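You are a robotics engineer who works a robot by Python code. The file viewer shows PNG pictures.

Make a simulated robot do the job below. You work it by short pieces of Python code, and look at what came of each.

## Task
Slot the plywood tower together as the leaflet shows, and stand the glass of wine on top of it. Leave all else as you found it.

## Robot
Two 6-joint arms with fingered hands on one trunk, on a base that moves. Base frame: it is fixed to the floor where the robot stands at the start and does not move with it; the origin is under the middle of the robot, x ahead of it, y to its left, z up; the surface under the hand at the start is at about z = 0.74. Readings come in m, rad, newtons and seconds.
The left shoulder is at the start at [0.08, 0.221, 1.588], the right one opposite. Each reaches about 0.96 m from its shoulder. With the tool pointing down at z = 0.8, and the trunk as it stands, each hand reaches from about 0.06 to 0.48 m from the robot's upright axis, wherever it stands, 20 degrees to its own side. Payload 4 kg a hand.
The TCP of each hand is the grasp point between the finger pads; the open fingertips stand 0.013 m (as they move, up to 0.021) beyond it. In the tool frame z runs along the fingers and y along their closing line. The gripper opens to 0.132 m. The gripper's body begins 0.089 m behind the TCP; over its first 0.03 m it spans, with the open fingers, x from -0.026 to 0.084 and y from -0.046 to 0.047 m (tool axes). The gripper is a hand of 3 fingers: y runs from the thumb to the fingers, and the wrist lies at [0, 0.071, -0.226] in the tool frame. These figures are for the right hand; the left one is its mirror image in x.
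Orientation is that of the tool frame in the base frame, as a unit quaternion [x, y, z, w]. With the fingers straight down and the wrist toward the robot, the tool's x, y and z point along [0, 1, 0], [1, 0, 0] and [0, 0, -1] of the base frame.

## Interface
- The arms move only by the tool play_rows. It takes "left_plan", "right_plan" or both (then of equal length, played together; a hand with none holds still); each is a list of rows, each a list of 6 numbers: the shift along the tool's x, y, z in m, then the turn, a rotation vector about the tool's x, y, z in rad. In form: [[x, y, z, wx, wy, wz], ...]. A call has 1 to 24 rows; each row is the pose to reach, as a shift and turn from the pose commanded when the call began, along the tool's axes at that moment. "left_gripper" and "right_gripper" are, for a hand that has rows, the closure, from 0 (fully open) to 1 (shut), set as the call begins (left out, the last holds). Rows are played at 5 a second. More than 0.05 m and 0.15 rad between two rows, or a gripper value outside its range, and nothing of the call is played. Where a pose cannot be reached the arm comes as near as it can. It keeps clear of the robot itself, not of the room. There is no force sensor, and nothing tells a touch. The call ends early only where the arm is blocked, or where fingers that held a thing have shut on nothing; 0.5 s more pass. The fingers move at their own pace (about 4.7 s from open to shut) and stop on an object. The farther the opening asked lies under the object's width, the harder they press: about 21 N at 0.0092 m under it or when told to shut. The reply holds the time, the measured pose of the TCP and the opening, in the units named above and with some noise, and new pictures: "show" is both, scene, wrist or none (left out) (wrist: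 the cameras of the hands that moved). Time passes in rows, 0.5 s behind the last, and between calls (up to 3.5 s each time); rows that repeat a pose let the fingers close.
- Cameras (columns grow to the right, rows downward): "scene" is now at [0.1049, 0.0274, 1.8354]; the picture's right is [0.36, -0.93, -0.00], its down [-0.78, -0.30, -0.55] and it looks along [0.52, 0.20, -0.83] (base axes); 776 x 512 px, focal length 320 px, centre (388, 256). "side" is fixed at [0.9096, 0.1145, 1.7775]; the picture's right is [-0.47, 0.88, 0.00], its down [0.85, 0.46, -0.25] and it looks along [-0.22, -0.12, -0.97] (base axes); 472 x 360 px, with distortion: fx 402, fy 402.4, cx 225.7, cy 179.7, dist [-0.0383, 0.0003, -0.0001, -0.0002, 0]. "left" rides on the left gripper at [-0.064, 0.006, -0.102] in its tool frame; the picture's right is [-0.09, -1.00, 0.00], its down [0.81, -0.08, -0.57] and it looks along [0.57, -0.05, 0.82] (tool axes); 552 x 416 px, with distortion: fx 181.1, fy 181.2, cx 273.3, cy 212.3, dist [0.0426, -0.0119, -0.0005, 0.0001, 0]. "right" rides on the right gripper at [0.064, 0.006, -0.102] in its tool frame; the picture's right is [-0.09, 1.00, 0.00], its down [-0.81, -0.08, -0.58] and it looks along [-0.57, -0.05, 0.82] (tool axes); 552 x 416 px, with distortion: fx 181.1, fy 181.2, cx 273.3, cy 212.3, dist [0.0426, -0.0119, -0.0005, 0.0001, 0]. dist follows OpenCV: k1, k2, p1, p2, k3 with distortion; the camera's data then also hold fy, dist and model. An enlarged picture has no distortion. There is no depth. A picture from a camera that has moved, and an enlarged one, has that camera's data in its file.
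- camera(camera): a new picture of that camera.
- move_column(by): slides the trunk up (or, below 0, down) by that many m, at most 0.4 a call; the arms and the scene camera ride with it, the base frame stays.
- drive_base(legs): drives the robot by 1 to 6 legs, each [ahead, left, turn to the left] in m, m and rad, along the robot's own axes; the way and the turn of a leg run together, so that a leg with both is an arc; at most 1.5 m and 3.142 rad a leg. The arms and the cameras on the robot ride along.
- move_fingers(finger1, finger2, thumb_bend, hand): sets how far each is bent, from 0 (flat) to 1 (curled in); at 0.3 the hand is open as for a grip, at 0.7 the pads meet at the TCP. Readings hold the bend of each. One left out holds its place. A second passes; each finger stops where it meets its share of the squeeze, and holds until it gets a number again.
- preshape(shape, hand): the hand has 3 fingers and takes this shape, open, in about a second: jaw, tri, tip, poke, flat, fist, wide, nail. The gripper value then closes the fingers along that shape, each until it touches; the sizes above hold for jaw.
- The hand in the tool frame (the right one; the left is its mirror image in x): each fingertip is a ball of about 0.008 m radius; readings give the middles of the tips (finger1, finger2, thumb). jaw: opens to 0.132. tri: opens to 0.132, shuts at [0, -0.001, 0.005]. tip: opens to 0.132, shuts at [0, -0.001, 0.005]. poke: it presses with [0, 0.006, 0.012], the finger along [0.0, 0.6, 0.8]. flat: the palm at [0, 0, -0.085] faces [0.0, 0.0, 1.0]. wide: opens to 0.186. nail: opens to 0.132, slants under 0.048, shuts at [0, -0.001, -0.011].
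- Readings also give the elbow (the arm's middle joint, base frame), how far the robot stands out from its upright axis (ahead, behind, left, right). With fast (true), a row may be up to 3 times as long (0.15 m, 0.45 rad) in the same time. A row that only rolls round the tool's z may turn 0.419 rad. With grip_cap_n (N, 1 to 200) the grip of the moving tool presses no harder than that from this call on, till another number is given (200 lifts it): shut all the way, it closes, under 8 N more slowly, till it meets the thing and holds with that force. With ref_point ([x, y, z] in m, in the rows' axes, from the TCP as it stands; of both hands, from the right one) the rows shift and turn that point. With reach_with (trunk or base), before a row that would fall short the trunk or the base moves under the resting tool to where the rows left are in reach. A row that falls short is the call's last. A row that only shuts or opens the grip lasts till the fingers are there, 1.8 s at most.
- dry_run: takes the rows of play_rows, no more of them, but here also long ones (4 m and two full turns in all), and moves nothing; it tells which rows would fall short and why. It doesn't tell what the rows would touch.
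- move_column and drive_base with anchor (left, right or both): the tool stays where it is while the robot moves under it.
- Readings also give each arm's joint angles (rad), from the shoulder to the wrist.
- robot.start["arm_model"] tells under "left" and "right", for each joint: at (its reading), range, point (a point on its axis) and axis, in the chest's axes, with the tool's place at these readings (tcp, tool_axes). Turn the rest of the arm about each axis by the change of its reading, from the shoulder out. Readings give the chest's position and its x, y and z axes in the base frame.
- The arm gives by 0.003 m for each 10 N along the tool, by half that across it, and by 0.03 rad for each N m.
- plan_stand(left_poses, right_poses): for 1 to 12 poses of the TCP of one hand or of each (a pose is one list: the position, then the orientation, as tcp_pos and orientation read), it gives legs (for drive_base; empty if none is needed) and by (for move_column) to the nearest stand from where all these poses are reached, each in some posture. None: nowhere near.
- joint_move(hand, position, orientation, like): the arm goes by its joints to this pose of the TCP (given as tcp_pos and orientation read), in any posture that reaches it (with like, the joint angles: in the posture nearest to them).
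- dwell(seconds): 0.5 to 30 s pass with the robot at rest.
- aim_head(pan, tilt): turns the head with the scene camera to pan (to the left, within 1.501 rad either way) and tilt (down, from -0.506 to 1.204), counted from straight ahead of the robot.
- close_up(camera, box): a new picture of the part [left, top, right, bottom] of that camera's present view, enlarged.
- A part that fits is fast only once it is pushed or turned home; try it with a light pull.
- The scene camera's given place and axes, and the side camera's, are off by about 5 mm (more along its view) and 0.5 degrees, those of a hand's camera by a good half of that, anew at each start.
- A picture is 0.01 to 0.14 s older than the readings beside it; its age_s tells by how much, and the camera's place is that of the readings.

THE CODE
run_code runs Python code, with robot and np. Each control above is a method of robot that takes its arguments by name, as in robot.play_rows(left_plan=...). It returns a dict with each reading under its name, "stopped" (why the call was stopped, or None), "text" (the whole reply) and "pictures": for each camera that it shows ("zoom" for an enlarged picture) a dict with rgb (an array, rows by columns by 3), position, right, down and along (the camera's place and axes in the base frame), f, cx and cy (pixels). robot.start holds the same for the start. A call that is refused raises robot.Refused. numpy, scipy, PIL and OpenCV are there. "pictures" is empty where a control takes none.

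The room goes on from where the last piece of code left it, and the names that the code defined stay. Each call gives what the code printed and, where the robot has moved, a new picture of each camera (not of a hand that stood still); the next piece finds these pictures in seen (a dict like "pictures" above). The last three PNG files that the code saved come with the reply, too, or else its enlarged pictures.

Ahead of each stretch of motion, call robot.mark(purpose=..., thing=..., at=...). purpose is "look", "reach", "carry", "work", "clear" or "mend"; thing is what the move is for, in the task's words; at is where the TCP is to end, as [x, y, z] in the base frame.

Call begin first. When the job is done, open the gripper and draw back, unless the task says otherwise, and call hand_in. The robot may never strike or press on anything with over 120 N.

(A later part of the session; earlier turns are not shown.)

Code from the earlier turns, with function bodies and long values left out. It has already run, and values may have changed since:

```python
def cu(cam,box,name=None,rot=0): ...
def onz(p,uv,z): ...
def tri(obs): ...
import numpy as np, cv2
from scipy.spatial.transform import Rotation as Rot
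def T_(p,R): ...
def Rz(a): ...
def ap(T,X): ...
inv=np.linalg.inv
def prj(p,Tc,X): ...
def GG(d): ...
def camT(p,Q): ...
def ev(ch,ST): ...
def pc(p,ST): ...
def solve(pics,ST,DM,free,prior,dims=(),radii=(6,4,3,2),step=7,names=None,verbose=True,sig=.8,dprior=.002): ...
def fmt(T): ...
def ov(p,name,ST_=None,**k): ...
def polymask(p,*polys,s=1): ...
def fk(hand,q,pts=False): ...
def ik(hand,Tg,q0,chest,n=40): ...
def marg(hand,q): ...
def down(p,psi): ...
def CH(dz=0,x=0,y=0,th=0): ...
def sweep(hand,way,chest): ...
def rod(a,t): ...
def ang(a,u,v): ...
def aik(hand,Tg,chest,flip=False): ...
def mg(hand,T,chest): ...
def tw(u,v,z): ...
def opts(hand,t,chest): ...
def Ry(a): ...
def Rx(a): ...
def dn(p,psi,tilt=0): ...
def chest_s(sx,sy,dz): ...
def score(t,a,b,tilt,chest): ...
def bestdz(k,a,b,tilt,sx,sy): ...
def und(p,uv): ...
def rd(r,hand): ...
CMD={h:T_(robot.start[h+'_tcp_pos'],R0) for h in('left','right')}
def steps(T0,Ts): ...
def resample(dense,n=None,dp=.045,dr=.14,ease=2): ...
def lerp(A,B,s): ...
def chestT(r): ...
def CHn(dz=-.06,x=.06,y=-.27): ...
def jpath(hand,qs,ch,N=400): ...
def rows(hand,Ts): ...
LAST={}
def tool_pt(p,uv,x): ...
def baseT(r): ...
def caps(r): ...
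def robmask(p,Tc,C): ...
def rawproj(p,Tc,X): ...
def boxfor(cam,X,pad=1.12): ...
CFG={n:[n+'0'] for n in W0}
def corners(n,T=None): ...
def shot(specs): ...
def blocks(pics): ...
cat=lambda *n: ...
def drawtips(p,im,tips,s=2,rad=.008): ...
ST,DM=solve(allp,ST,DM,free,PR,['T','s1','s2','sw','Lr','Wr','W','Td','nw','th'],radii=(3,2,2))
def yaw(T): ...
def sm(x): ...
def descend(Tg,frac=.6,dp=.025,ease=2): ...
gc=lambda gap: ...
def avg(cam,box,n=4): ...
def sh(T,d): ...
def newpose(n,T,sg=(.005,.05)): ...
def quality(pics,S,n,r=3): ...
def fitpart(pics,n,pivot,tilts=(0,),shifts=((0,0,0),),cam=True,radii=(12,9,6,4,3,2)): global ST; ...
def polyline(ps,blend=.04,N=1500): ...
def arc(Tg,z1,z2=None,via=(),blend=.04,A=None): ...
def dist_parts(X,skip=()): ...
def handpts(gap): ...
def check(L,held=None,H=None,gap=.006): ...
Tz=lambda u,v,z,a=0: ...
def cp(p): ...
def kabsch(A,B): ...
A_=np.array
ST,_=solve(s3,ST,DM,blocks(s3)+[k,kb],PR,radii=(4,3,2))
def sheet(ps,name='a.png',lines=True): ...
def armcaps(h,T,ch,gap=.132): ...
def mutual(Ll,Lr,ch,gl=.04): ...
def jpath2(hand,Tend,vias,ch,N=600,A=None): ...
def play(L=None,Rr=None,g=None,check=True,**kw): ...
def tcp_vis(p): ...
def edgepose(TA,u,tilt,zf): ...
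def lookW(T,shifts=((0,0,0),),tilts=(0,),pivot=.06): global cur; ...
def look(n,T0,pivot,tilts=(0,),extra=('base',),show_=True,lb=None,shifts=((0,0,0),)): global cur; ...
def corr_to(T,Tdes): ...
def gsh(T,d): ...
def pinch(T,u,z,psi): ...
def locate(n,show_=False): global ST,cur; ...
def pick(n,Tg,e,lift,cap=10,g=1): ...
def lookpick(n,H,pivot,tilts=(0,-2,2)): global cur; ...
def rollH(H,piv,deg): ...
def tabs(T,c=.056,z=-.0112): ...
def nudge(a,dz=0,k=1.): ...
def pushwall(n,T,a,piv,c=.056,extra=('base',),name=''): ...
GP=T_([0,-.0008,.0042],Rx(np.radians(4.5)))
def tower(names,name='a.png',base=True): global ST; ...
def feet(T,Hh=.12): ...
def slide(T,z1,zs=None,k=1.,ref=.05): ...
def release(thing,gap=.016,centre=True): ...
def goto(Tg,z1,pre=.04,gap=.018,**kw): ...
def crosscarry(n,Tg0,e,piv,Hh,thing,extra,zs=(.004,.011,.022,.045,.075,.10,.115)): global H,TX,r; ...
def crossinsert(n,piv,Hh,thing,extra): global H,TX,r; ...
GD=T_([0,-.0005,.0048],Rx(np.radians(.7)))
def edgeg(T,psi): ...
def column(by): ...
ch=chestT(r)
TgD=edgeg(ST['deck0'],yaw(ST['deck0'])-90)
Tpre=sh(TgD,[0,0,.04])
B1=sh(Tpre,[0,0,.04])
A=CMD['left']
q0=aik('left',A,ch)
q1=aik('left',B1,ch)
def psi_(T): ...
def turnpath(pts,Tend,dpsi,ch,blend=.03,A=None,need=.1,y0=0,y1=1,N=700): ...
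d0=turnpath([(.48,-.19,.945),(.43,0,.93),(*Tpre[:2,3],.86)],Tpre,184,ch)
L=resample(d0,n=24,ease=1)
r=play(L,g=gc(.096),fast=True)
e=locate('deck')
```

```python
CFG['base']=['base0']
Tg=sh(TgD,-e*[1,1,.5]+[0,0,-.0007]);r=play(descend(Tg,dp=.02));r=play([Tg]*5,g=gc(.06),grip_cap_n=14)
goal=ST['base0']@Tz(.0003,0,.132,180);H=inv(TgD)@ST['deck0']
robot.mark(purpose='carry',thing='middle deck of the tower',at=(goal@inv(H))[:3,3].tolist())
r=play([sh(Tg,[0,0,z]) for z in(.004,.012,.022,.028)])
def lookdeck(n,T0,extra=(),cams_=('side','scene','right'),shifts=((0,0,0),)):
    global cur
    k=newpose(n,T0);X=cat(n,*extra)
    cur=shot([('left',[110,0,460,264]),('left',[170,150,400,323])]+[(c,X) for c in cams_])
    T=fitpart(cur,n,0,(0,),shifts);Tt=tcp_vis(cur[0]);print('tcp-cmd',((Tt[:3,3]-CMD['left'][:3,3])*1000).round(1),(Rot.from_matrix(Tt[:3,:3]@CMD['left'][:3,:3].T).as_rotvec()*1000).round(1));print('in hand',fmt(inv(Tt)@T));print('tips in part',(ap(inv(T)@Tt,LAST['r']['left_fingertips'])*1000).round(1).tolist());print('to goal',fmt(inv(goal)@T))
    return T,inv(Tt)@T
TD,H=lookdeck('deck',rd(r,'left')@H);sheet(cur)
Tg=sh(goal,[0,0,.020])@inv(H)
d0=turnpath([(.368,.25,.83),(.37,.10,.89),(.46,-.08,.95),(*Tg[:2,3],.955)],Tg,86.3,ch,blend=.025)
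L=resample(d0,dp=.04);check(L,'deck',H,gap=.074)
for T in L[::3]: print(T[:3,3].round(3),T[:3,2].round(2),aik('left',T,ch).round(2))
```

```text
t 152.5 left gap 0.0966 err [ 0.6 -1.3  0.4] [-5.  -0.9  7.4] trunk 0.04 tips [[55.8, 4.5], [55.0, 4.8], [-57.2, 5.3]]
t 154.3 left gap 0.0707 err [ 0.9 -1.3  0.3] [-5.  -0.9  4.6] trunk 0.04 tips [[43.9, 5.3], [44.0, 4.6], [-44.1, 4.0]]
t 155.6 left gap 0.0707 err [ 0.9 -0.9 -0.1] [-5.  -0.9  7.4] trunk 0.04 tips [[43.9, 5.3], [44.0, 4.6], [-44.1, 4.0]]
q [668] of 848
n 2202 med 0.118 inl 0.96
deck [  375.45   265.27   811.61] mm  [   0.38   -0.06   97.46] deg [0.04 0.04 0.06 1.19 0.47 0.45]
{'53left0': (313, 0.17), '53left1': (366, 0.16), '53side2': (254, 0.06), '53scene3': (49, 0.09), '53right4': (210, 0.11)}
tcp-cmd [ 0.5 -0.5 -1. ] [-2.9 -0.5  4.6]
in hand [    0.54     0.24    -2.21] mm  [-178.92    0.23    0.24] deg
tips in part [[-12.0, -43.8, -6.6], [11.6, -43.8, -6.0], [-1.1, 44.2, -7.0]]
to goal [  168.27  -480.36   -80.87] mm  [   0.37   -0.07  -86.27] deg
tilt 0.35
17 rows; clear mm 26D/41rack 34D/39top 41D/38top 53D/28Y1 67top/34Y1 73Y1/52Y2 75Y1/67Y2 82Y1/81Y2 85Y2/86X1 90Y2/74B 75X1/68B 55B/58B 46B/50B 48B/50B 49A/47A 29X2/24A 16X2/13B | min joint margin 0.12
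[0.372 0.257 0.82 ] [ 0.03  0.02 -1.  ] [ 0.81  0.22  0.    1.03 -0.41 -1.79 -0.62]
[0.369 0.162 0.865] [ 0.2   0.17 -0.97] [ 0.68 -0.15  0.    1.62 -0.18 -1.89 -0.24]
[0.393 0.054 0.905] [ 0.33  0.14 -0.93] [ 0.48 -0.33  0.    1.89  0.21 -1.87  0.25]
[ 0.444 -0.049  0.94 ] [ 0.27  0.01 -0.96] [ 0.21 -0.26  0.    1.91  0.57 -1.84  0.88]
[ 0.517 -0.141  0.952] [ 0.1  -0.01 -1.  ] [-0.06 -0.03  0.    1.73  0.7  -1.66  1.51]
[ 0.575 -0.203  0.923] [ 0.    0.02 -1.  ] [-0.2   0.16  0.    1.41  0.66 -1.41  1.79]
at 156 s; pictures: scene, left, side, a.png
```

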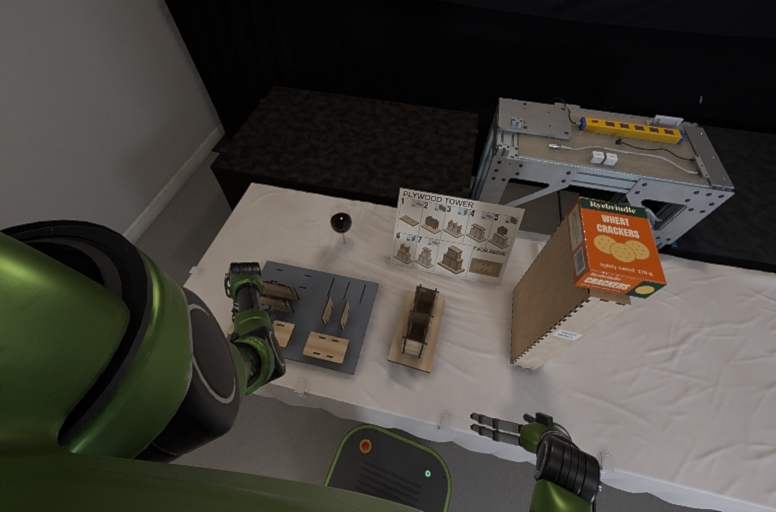

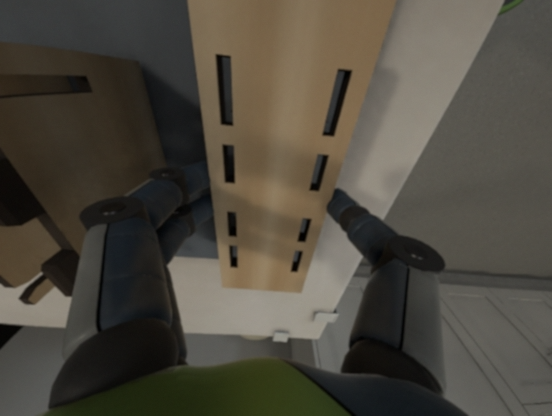

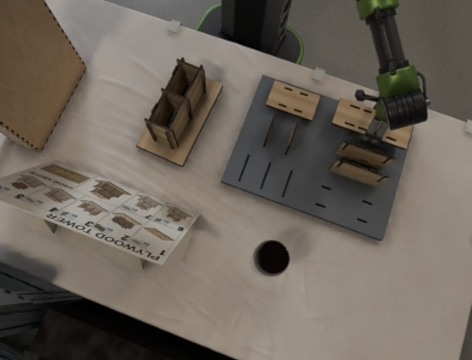

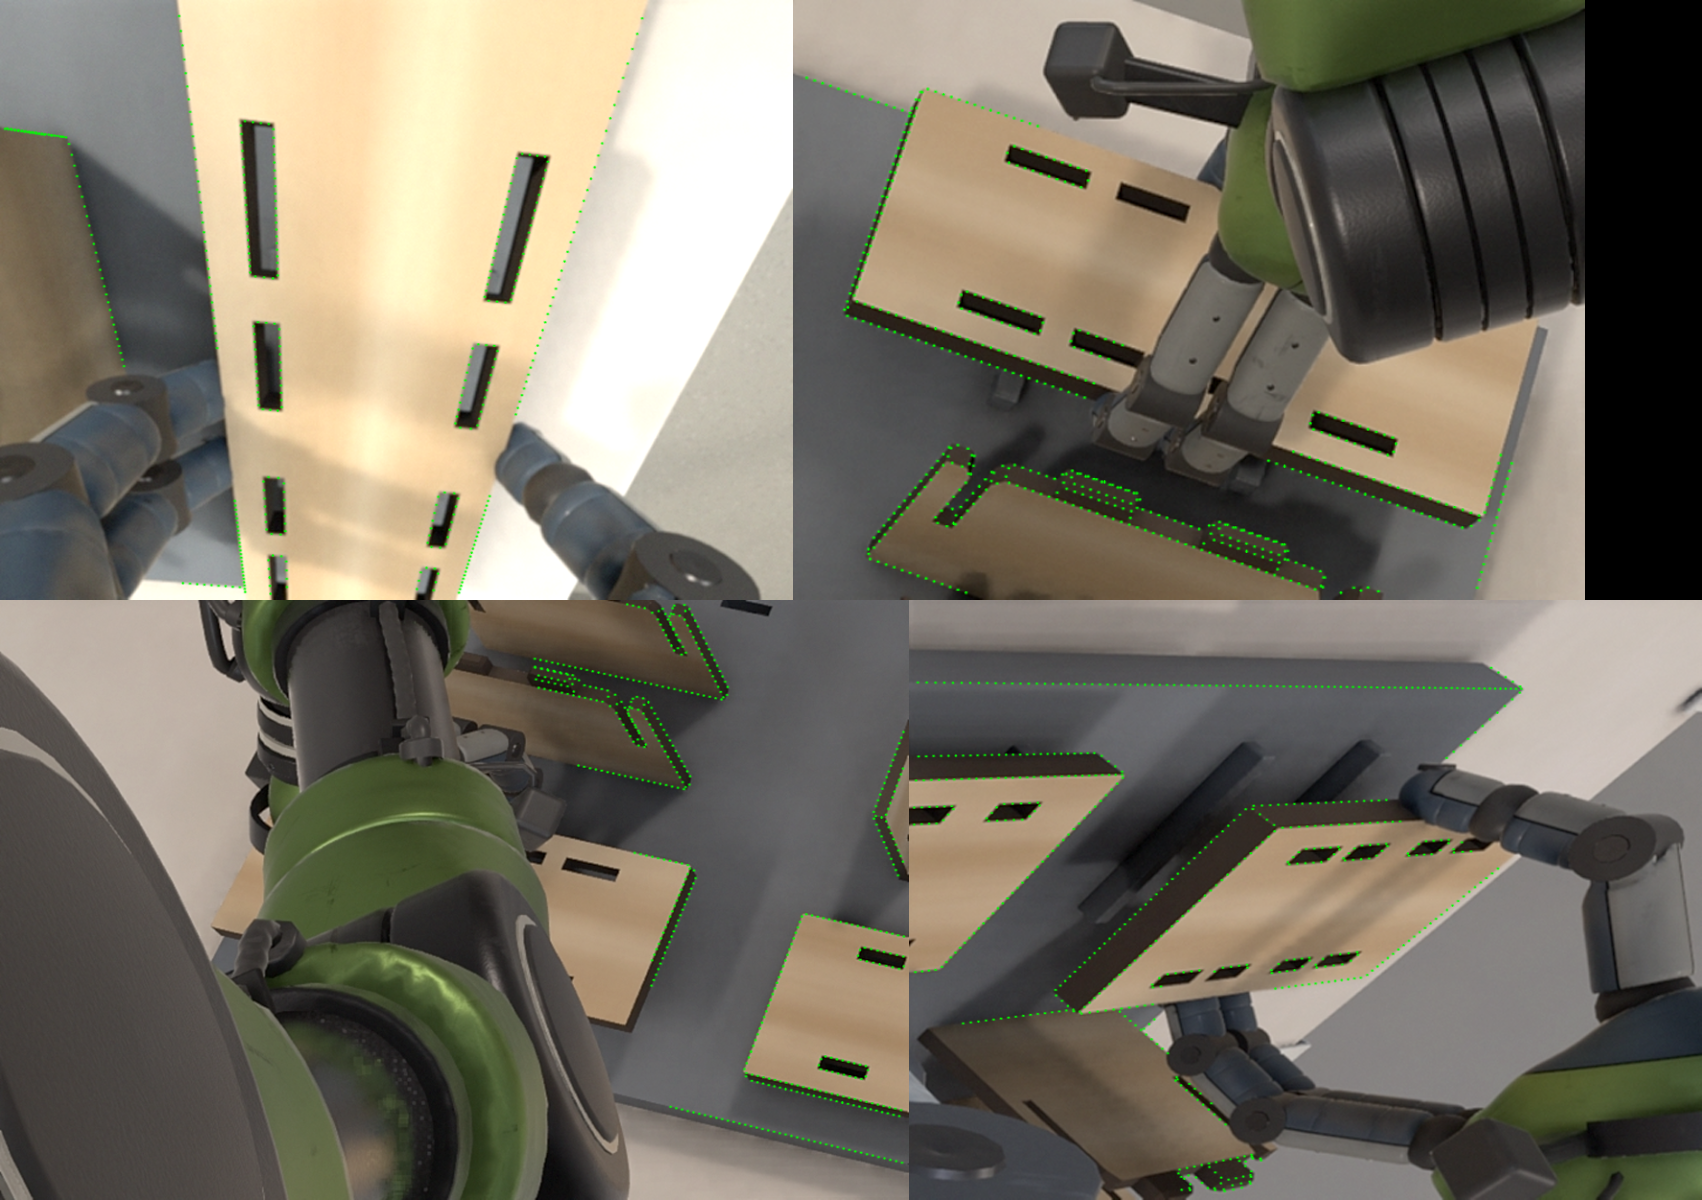

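```python
import inspect
print(len(L)); 
for T in L: print(fmt(T))
print(fmt(CMD['left'])); print(fmt(goal)); print(fmt(H))
```

```text
17
[  371.79   256.92   819.80] mm  [ 178.29   -0.95   98.87] deg
[  368.45   235.43   835.35] mm  [ 175.55   -2.94  102.49] deg
[  368.69   198.43   850.63] mm  [ 170.43   -4.72  108.74] deg
[  369.17   161.92   865.23] mm  [ 165.57   -4.32  114.80] deg
[  369.67   124.60   880.16] mm  [ 161.71   -1.85  120.60] deg
[  376.69    87.59   894.07] mm  [ 159.73    2.36  126.03] deg
[  393.10    53.81   905.40] mm  [ 160.14    7.11  131.32] deg
[  410.32    19.36   916.88] mm  [ 162.82   11.13  137.14] deg
[  427.55   -15.10   928.37] mm  [ 166.99   13.38  143.55] deg
[  444.40   -48.80   939.60] mm  [ 171.48   13.56  150.17] deg
[  463.73   -82.21   948.97] mm  [ 175.43   11.90  156.96] deg
[  490.03  -112.12   951.30] mm  [ 178.07    8.94  163.71] deg
[  517.46  -141.47   952.49] mm  [ 179.35    5.55  170.31] deg
[  544.90  -170.83   953.68] mm  [ 179.49    2.44  176.80] deg
[  571.02  -198.77   948.52] mm  [ 178.99    0.38 -177.02] deg
[  575.22  -203.27   923.40] mm  [ 178.92    0.23 -176.03] deg
[  575.22  -203.27   910.30] mm  [ 178.92    0.23 -176.03] deg
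[  374.86   265.17   810.41] mm  [ 179.30    0.00   97.44] deg
[  574.66  -203.10   892.51] mm  [   0.00   -0.00 -176.27] deg
[    0.54     0.24    -2.21] mm  [-178.92    0.23    0.24] deg
at 156 s; pictures: none, as the robot has not moved
```

```python
robot.mark(purpose='carry',thing='middle deck',at=(goal@inv(H))[:3,3].tolist())
r=play(L)
TD,H2=lookdeck('deck',rd(r,'left')@H,extra=('A','B'))
sheet(cur)
```

```text
t 159.4 left gap 0.0706 err [ 2.3 -2.3  1.1] [-1.1  5.3  0.8] trunk 0.04 tips [[43.9, 5.3], [44.0, 4.6], [-44.1, 4.0]]
q [535] of 839
n 2663 med 0.138 inl 0.94
deck [  576.79  -203.98   914.18] mm  [  -0.00   -0.25 -176.23] deg [0.07 0.06 0.07 1.18 0.78 0.73]
{'54left0': (307, 0.2), '54left1': (363, 0.22), '54side2': (111, 0.15), '54scene3': (184, 0.13), '54right4': (194, 0.13)}
tcp-cmd [ 2.3 -0.8  1.7] [-1.5  3.7  0.4]
in hand [    0.70     0.17    -2.14] mm  [-179.00    0.26    0.23] deg
tips in part [[-12.2, -43.9, -6.6], [11.4, -43.9, -6.0], [-1.2, 44.1, -6.9]]
to goal [   -2.07     1.01    21.67] mm  [  -0.01   -0.25    0.03] deg
at 159 s; pictures: scene, left, side, a.png
```

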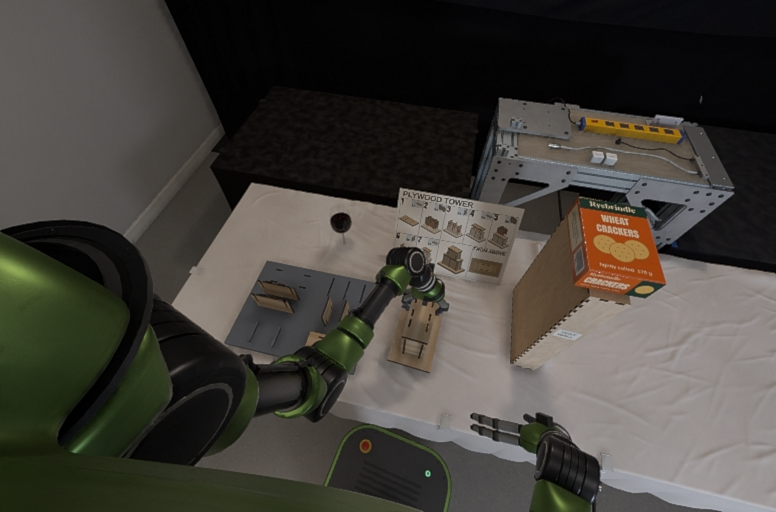

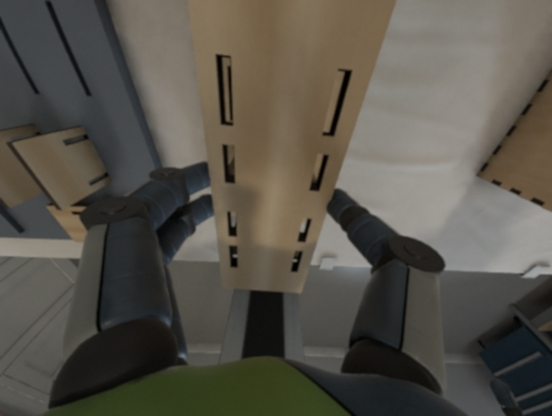

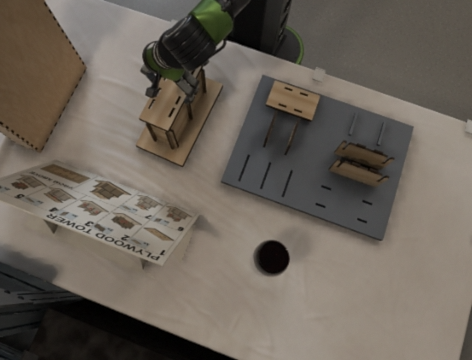

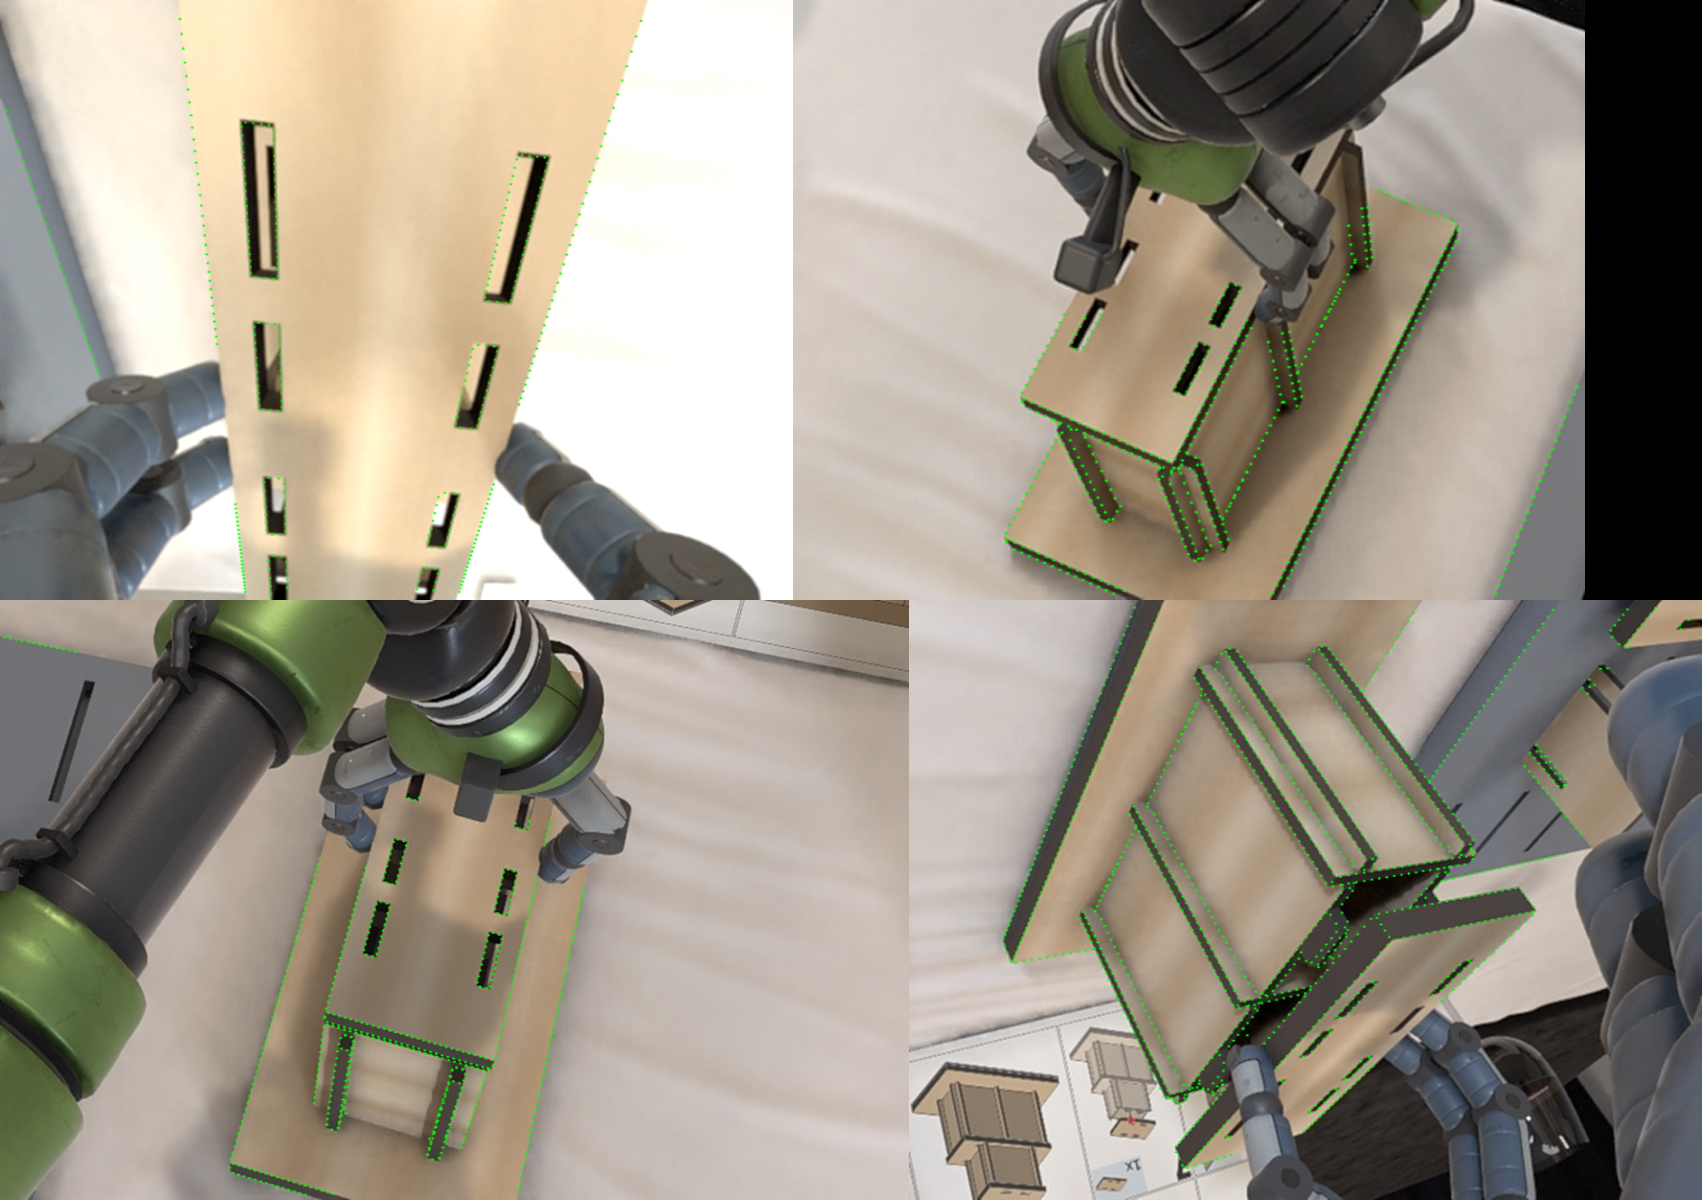

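```python
H=H2
Tn=corr_to(TD,goal@Tz(0,0,.0135))
r=play([lerp(CMD['left'],Tn,.6),Tn])
TD,H=lookdeck('deck',rd(r,'left')@H,extra=('A','B'))
```

```text
t 160.4 left gap 0.0706 err [ 3.1 -1.8  0.8] [ 1.1 -0.3  1.3] trunk 0.04 tips [[43.9, 5.3], [44.0, 4.6], [-44.1, 4.0]]
q [699] of 845
n 2613 med 0.133 inl 0.94
deck [  574.82  -202.84   904.95] mm  [  -0.17    0.28 -176.23] deg [0.08 0.05 0.07 1.18 0.78 0.7 ]
{'55left0': (307, 0.17), '55left1': (366, 0.19), '55side2': (114, 0.12), '55scene3': (184, 0.1), '55right4': (205, 0.14)}
tcp-cmd [ 2.5 -0.5  0.7] [ 0.9 -1.   1.3]
in hand [    0.71     0.14    -2.12] mm  [-179.05    0.25    0.24] deg
tips in part [[-12.2, -43.9, -6.6], [11.4, -43.9, -6.0], [-1.2, 44.1, -6.8]]
to goal [   -0.18    -0.25    12.44] mm  [  -0.18    0.28    0.04] deg
at 160 s; pictures: scene, left, side, 675_zoom.png, 677_zoom.png, 679_zoom.png
```

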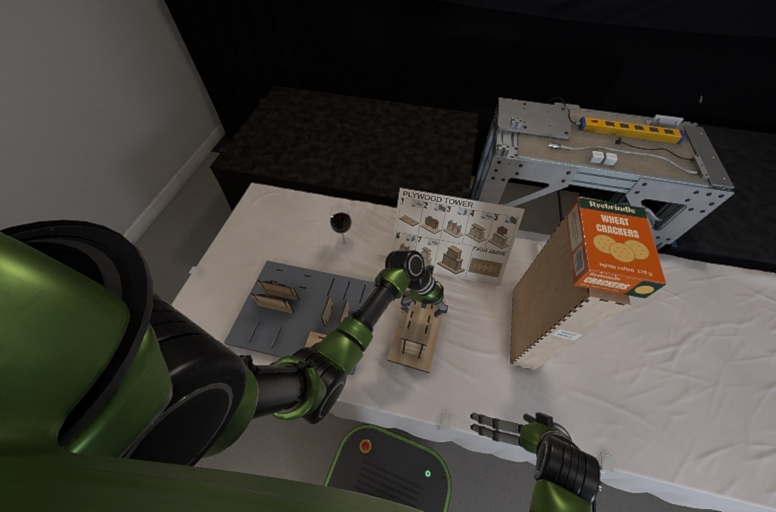

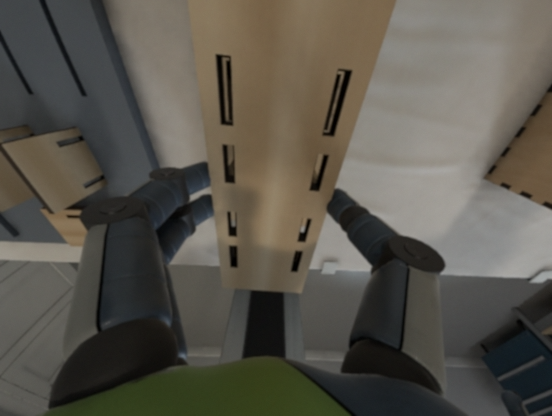

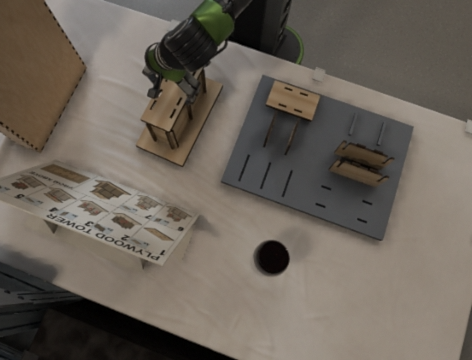

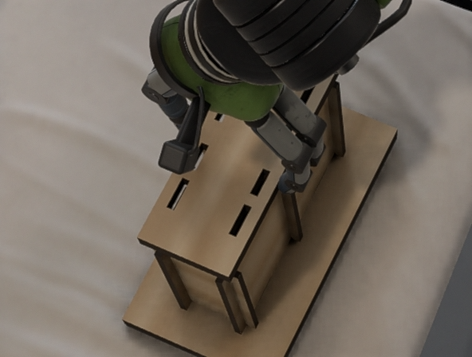

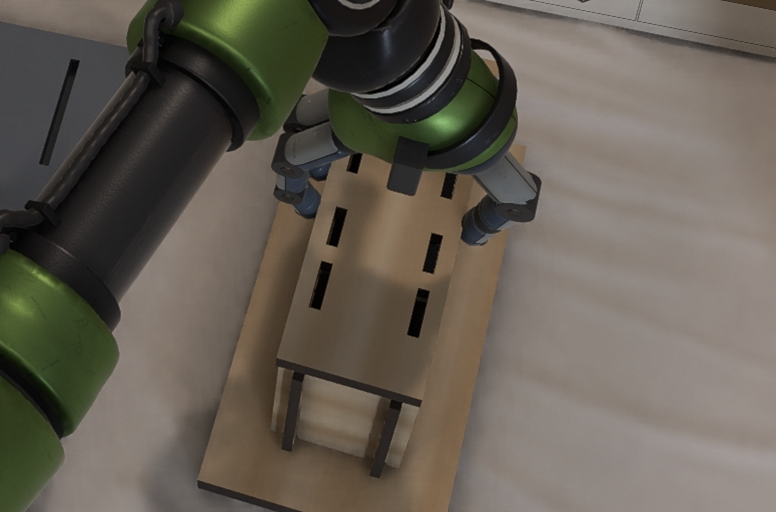

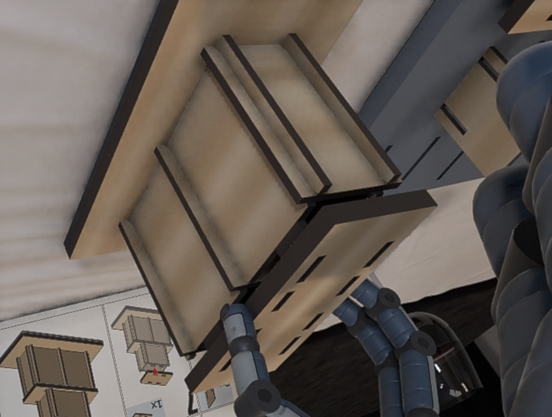

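```python
A=CMD['left']
robot.mark(purpose='work',thing='middle deck',at=sh(A,[0,0,-.0125])[:3,3].tolist())
d=goal[:3,:3]@np.array([.0001,.00015,0])
r=play([sh(A,d+[0,0,-z]) for z in (.003,.007,.011,.0155)])
TD,H=lookdeck('deck',goal,extra=('A','B'),shifts=((0,0,0),(0,0,.004),(0,0,.008),(0,0,.011)))
sheet(cur)
```

```text
t 161.6 left gap 0.0706 err [ 1.8 -0.3  4. ] [-0.8 -2.4  1.2] trunk 0.04 tips [[43.9, 5.3], [44.0, 4.6], [-44.1, 4.0]]
q [681, 680, 680, 118] of 852
n 2543 med 0.146 inl 0.96
deck [  574.14  -202.95   892.33] mm  [  -0.09   -0.01 -176.17] deg [0.08 0.04 0.09 1.13 0.79 0.63]
{'56left0': (307, 0.15), '56left1': (368, 0.21), '56side2': (116, 0.14), '56scene3': (181, 0.09), '56right4': (208, 0.13)}
tcp-cmd [ 1.8 -0.5  3. ] [ 0.4 -2.1  2. ]
in hand [    0.61     0.19    -2.69] mm  [-179.00    0.61    0.23] deg
tips in part [[-12.1, -43.9, -7.1], [11.5, -43.9, -6.7], [-1.2, 44.2, -7.5]]
to goal [    0.51    -0.19    -0.18] mm  [  -0.09   -0.01    0.10] deg
at 162 s; pictures: scene, left, side, a.png
```

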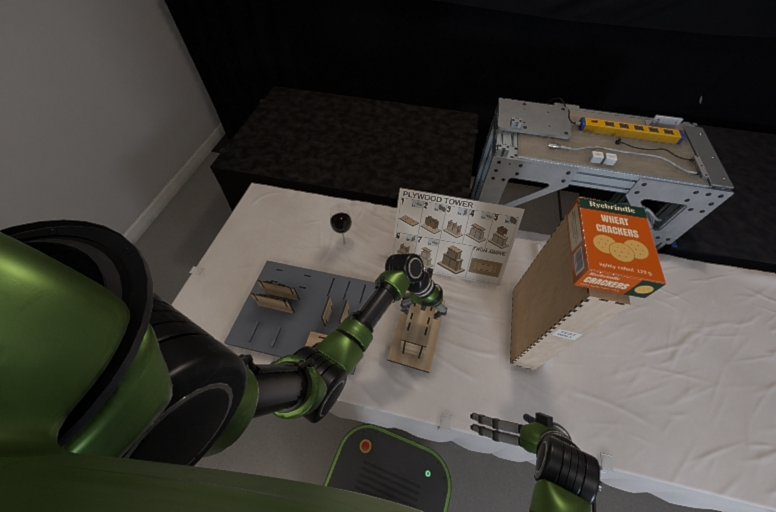

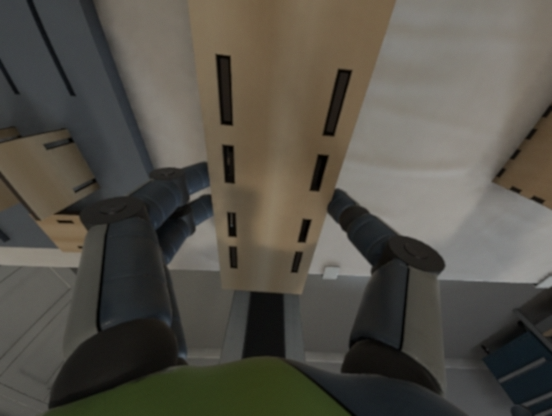

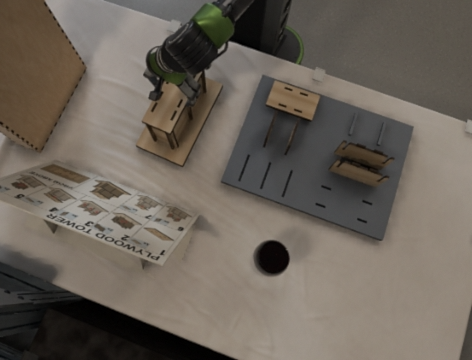

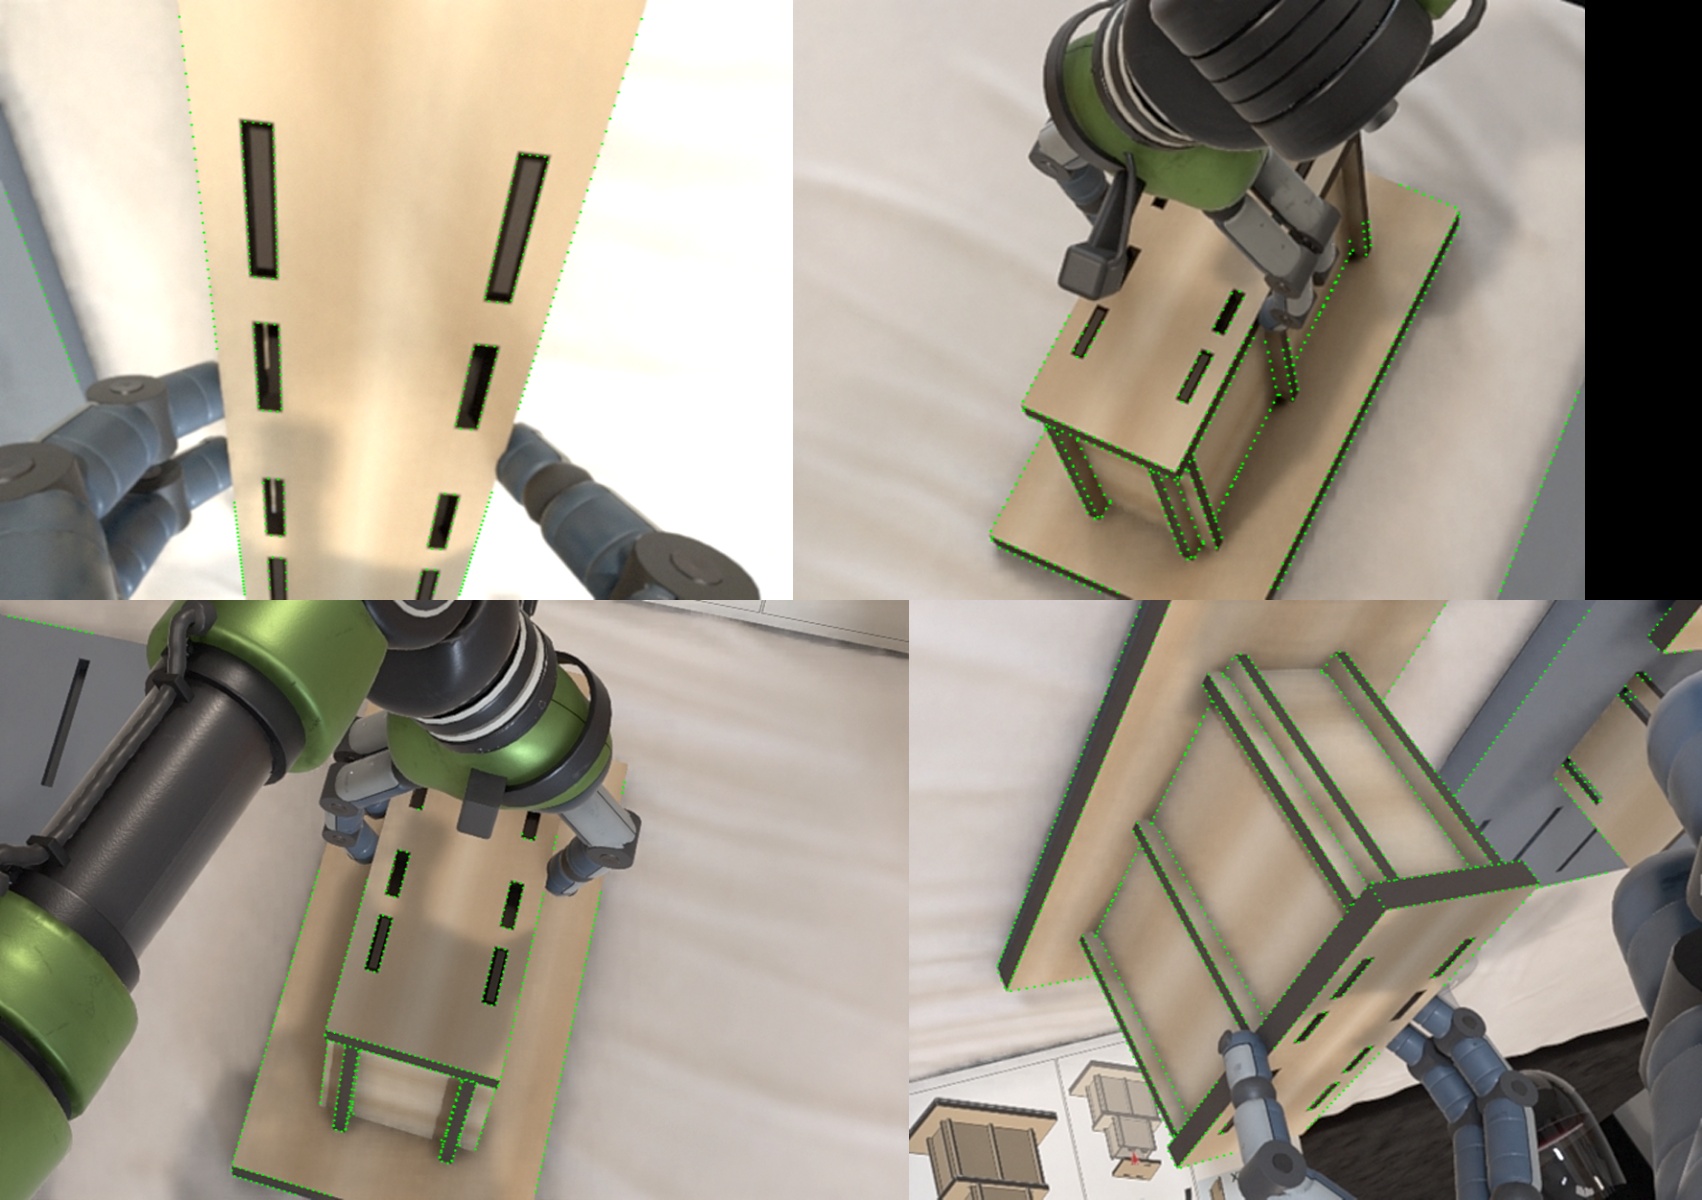

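```python
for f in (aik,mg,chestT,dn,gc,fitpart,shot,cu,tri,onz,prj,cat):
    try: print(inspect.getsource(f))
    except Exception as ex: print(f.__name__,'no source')
for n in ('C0','D0','Y10','Y20','top0','rack0'): print(n,fmt(ST[n]))
print(fmt(GP),fmt(GD)); print(DM)
```

```text
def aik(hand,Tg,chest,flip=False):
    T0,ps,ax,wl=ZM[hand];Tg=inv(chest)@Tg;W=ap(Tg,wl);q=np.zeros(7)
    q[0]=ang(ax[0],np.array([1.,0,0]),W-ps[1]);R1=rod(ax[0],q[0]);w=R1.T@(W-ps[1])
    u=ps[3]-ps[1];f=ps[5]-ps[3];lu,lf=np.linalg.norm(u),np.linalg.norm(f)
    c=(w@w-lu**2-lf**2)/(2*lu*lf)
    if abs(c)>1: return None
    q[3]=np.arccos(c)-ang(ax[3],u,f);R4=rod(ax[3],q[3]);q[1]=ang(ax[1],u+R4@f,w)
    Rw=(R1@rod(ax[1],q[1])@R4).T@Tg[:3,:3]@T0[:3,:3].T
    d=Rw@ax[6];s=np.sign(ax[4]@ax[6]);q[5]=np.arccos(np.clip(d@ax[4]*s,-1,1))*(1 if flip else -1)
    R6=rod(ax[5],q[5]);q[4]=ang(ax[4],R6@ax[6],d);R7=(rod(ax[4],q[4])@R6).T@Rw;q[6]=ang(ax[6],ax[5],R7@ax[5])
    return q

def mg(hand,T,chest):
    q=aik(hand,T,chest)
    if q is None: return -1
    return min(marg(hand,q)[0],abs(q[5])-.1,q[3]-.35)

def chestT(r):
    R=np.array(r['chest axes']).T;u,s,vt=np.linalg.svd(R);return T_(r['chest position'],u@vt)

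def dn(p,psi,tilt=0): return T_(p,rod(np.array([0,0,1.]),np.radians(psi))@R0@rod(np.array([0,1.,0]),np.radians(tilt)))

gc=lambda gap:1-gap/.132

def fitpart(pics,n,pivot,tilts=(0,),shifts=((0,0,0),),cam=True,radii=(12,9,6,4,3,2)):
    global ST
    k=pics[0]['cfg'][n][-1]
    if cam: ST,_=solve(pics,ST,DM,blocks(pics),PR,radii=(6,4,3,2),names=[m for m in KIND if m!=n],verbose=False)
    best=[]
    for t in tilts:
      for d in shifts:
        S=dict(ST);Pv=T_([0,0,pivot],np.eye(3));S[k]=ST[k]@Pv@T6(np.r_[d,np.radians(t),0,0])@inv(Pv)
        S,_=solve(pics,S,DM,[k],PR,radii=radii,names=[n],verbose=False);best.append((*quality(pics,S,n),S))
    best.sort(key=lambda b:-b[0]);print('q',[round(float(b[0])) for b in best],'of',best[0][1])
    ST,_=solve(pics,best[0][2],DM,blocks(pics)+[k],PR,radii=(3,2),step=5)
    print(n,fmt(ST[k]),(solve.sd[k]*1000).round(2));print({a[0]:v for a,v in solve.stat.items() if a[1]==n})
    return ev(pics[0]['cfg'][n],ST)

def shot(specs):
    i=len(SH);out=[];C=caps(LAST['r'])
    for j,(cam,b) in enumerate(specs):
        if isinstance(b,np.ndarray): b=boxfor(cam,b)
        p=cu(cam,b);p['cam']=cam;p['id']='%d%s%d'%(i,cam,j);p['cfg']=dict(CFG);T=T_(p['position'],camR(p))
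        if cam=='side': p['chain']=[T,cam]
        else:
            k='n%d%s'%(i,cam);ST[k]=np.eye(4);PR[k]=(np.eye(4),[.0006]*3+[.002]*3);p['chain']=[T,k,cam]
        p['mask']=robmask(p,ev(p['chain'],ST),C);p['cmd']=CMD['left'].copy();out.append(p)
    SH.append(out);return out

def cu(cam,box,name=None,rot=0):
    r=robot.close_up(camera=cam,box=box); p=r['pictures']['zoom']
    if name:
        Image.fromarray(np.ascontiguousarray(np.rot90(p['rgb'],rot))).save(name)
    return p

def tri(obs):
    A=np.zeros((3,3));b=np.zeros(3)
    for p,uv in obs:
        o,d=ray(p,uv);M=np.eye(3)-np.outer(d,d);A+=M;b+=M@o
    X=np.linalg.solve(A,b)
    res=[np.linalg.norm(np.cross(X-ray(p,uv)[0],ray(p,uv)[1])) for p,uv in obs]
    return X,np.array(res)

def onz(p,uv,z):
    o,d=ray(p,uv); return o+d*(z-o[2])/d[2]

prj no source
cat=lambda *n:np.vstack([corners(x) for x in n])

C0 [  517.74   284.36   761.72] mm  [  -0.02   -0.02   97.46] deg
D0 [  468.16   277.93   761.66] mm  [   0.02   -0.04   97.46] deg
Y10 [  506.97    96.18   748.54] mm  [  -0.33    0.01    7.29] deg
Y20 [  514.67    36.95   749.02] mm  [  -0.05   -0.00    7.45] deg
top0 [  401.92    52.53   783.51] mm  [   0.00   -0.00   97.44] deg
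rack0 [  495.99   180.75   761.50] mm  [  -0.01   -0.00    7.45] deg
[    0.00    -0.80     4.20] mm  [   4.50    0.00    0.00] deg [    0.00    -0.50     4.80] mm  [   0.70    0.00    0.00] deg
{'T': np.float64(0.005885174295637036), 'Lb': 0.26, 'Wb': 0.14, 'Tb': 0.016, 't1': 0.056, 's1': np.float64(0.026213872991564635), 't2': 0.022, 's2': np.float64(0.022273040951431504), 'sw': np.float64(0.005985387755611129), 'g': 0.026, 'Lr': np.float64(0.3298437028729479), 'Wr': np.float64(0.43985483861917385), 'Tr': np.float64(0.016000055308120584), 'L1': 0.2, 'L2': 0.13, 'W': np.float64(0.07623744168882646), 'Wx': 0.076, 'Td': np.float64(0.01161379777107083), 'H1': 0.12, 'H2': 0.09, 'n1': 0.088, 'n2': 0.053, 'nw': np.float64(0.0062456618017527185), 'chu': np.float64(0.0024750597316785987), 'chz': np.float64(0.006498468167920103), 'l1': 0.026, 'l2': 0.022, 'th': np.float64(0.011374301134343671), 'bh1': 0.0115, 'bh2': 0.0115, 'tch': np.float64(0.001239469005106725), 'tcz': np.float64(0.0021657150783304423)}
at 162 s; pictures: none, as the robot has not moved
```

```python
ch=chestT(LAST['r'])
A0=CMD['left'].copy()
for n in 'CD':
    Tg0=pinch(ST[n+'0'],0,.073,yaw(ST[n+'0'])+90)
    print(n,fmt(Tg0),aik('left',Tg0,ch).round(2))
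    CMD['left']=sh(Tg0,[0,0,.04]);check([sh(Tg0,[0,0,.02]),Tg0],gap=.018)
    Hn=inv(Tg0)@ST[n+'0']
    for v in(-.026,.026):
        g=ST['base0']@Tz(0,v,.132,0)
        print(' place',fmt(g@inv(Hn)),aik('left',g@inv(Hn),ch).round(2),aik('left',sh(g@inv(Hn),[0,0,.06]),ch).round(2))
CMD['left']=A0
```

```text
C [  517.26   284.27   838.97] mm  [ 175.50    0.00  -82.54] deg [ 0.79  0.29  0.    0.99  0.49 -0.84  2.24]
2 rows; clear mm 4C 0D | min joint margin 0.64
 place [  576.03  -228.60   969.76] mm  [ 175.49   -0.02 -176.27] deg [-0.28  0.19  0.    1.52  0.58 -1.49  1.94] [-0.28  0.21  0.    1.67  0.58 -1.63  2.03]
 place [  572.64  -176.71   969.76] mm  [ 175.49   -0.02 -176.27] deg [-0.17  0.15  0.    1.57  0.6  -1.56  1.86] [-0.17  0.17  0.    1.72  0.61 -1.7   1.95]
D [  467.73   277.82   838.91] mm  [ 175.50    0.00  -82.54] deg [ 0.86  0.17  0.    1.17  0.51 -0.91  2.19]
2 rows; clear mm 4D 0C | min joint margin 0.77
 place [  576.03  -228.59   969.76] mm  [ 175.53   -0.05 -176.27] deg [-0.28  0.19  0.    1.52  0.58 -1.49  1.94] [-0.28  0.21  0.    1.67  0.58 -1.63  2.03]
 place [  572.64  -176.70   969.76] mm  [ 175.53   -0.05 -176.27] deg [-0.17  0.15  0.    1.57  0.6  -1.56  1.86] [-0.17  0.17  0.    1.72  0.61 -1.7   1.95]
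at 162 s; pictures: none, as the robot has not moved
```

```python
def handpts2(gap):
    Pp=[];Rr=[]
    for x,s in((-.012,1),(.012,1),(0,-1)):
        y=gap/2+.0085;f=(y-.022)/.052;pp=np.array([(x,s*.033,-.088),(x,s*(.049+.010*f),-.045-.005*f),(x,s*(.036+.035*f),-.012-.005*f),(x,s*y,.005)])
        for i,rr in enumerate((.013,.0105,.0088)): Pp+=list(np.linspace(pp[i],pp[i+1],30));Rr+=[rr]*30
    return np.array(Pp),np.array(Rr)
def clr(T,gap,skip):
    hp,hr=handpts2(gap);d,w=dist_parts(ap(T,hp),skip);d=d-hr;return round(d.min()*1000,1),w[d.argmin()],(hp[d.argmin()]*1000).round(0).tolist()
for n in 'CD':
    for z in(.073,.076,.078,.080):
        Tg0=pinch(ST[n+'0'],0,z,yaw(ST[n+'0'])+90)
        print(n,z,[clr(Tg0,g,(n,)) for g in(.018,.015,.004)])
print(fmt(ST['A0']),fmt(ST['B0']),fmt(ST['X10']),fmt(ST['X20']),fmt(ST['X30']))
```

```text
C 0.073 [(np.float64(0.5), 'D', [-12.0, 38.0, -23.0]), (np.float64(1.1), 'D', [-12.0, 37.0, -23.0]), (np.float64(3.2), 'D', [-12.0, 36.0, -25.0])]
C 0.076 [(np.float64(1.5), 'D', [-12.0, 37.0, -21.0]), (np.float64(2.2), 'D', [-12.0, 36.0, -21.0]), (np.float64(4.5), 'D', [-12.0, 35.0, -22.0])]
C 0.078 [(np.float64(2.2), 'D', [-12.0, 36.0, -18.0]), (np.float64(2.9), 'D', [-12.0, 36.0, -19.0]), (np.float64(5.3), 'D', [-12.0, 34.0, -21.0])]
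C 0.08 [(np.float64(2.9), 'D', [-12.0, 36.0, -17.0]), (np.float64(3.6), 'D', [-12.0, 35.0, -17.0]), (np.float64(6.2), 'D', [-12.0, 33.0, -19.0])]
D 0.073 [(np.float64(-0.4), 'C', [0.0, -37.0, -21.0]), (np.float64(0.2), 'C', [0.0, -37.0, -22.0]), (np.float64(2.5), 'C', [0.0, -35.0, -23.0])]
D 0.076 [(np.float64(1.0), 'C', [0.0, -36.0, -18.0]), (np.float64(1.8), 'C', [0.0, -35.0, -18.0]), (np.float64(4.0), 'C', [0.0, -37.0, -27.0])]
D 0.078 [(np.float64(2.0), 'C', [0.0, -36.0, -17.0]), (np.float64(2.7), 'C', [0.0, -35.0, -17.0]), (np.float64(4.8), 'C', [0.0, -37.0, -26.0])]
D 0.08 [(np.float64(3.0), 'C', [0.0, -35.0, -15.0]), (np.float64(3.8), 'C', [0.0, -34.0, -16.0]), (np.float64(5.6), 'C', [0.0, -36.0, -25.0])]
[  616.70   297.31   761.50] mm  [   0.05    0.01   97.46] deg [  567.26   290.85   761.65] mm  [  -0.01   -0.00   97.46] deg [  612.12   140.61   748.96] mm  [   0.07   -0.01    7.42] deg [  619.85    81.09   748.98] mm  [   0.03    0.00    7.42] deg [  627.60    21.54   748.88] mm  [  -0.00   -0.01    7.42] deg
at 162 s; pictures: none, as the robot has not moved
```

```python
A=CMD['left'].copy()
robot.mark(purpose='clear',thing='middle deck',at=sh(A,[0,0,.03])[:3,3].tolist())
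r=play([sh(A,[0,0,z]) for z in(.002,.003,.004,.009,.019,.03)],g=gc(.09))
piv=.077
Tg0=pinch(ST['C0'],0,piv,yaw(ST['C0'])+90)
L=resample(arc(sh(Tg0,[0,0,.04]),.945,.92,blend=.03));check(L,gap=.05)
robot.mark(purpose='reach',thing='first upper wall',at=Tg0[:3,3].tolist())
r=play(L,g=gc(.016))
e=locate('C')
ps=tower(['deck','A','B'],name='a.png');CFG['base']=['base0']
```

```text
t 163.2 left gap 0.0893 err [ 1.6 -1.1 -0.9] [ 1.1 -0.3  1.3] trunk 0.04 tips [[51.9, 4.6], [53.4, 5.0], [-54.2, 4.6]]
15 rows; clear mm 14deck 28deck 34deck 35deck 57deck 85Y2 82Y2 78Y2 78Y1 77Y1 64D 51D 46D 26D 13D | min joint margin 0.56
t 166.9 left gap 0.015 err [0.7 0.1 0.3] [ 0.8 -0.5 -2.7] trunk 0.04 tips [[16.0, 5.8], [16.1, 5.9], [-17.1, 3.9]]
n 1247 med 0.2 inl 0.85
tcp-cmd [-0.1  0.5 -0.1] [-0.7 -0.7 -3.2] {'57left0': (141, 0.24), '57left1': (118, 0.31), '57left2': (140, 0.26), '57left3': (117, 0.26)}
n 4043 med 0.114 inl 0.97
base moved [    0.03    -0.03     0.02] mm  [  -0.00    0.00   -0.02] deg
deck on base [   -0.16     0.24   131.97] mm  [  -0.08   -0.01 -179.97] deg [(286, 0.11), (240, 0.11), (298, 0.1), (240, 0.1)]
A on base [    0.32   -25.75     0.19] mm  [  -0.01   -0.01 -179.87] deg [(23, 0.11), (19, 0.08), (30, 0.22), (116, 0.13)]
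B on base [    0.22    26.08     1.42] mm  [   0.17   -0.10    0.04] deg [(77, 0.21), (62, 0.28), (52, 0.26), (93, 0.1)]
at 167 s; pictures: scene, left, side, b.png, a.png
```

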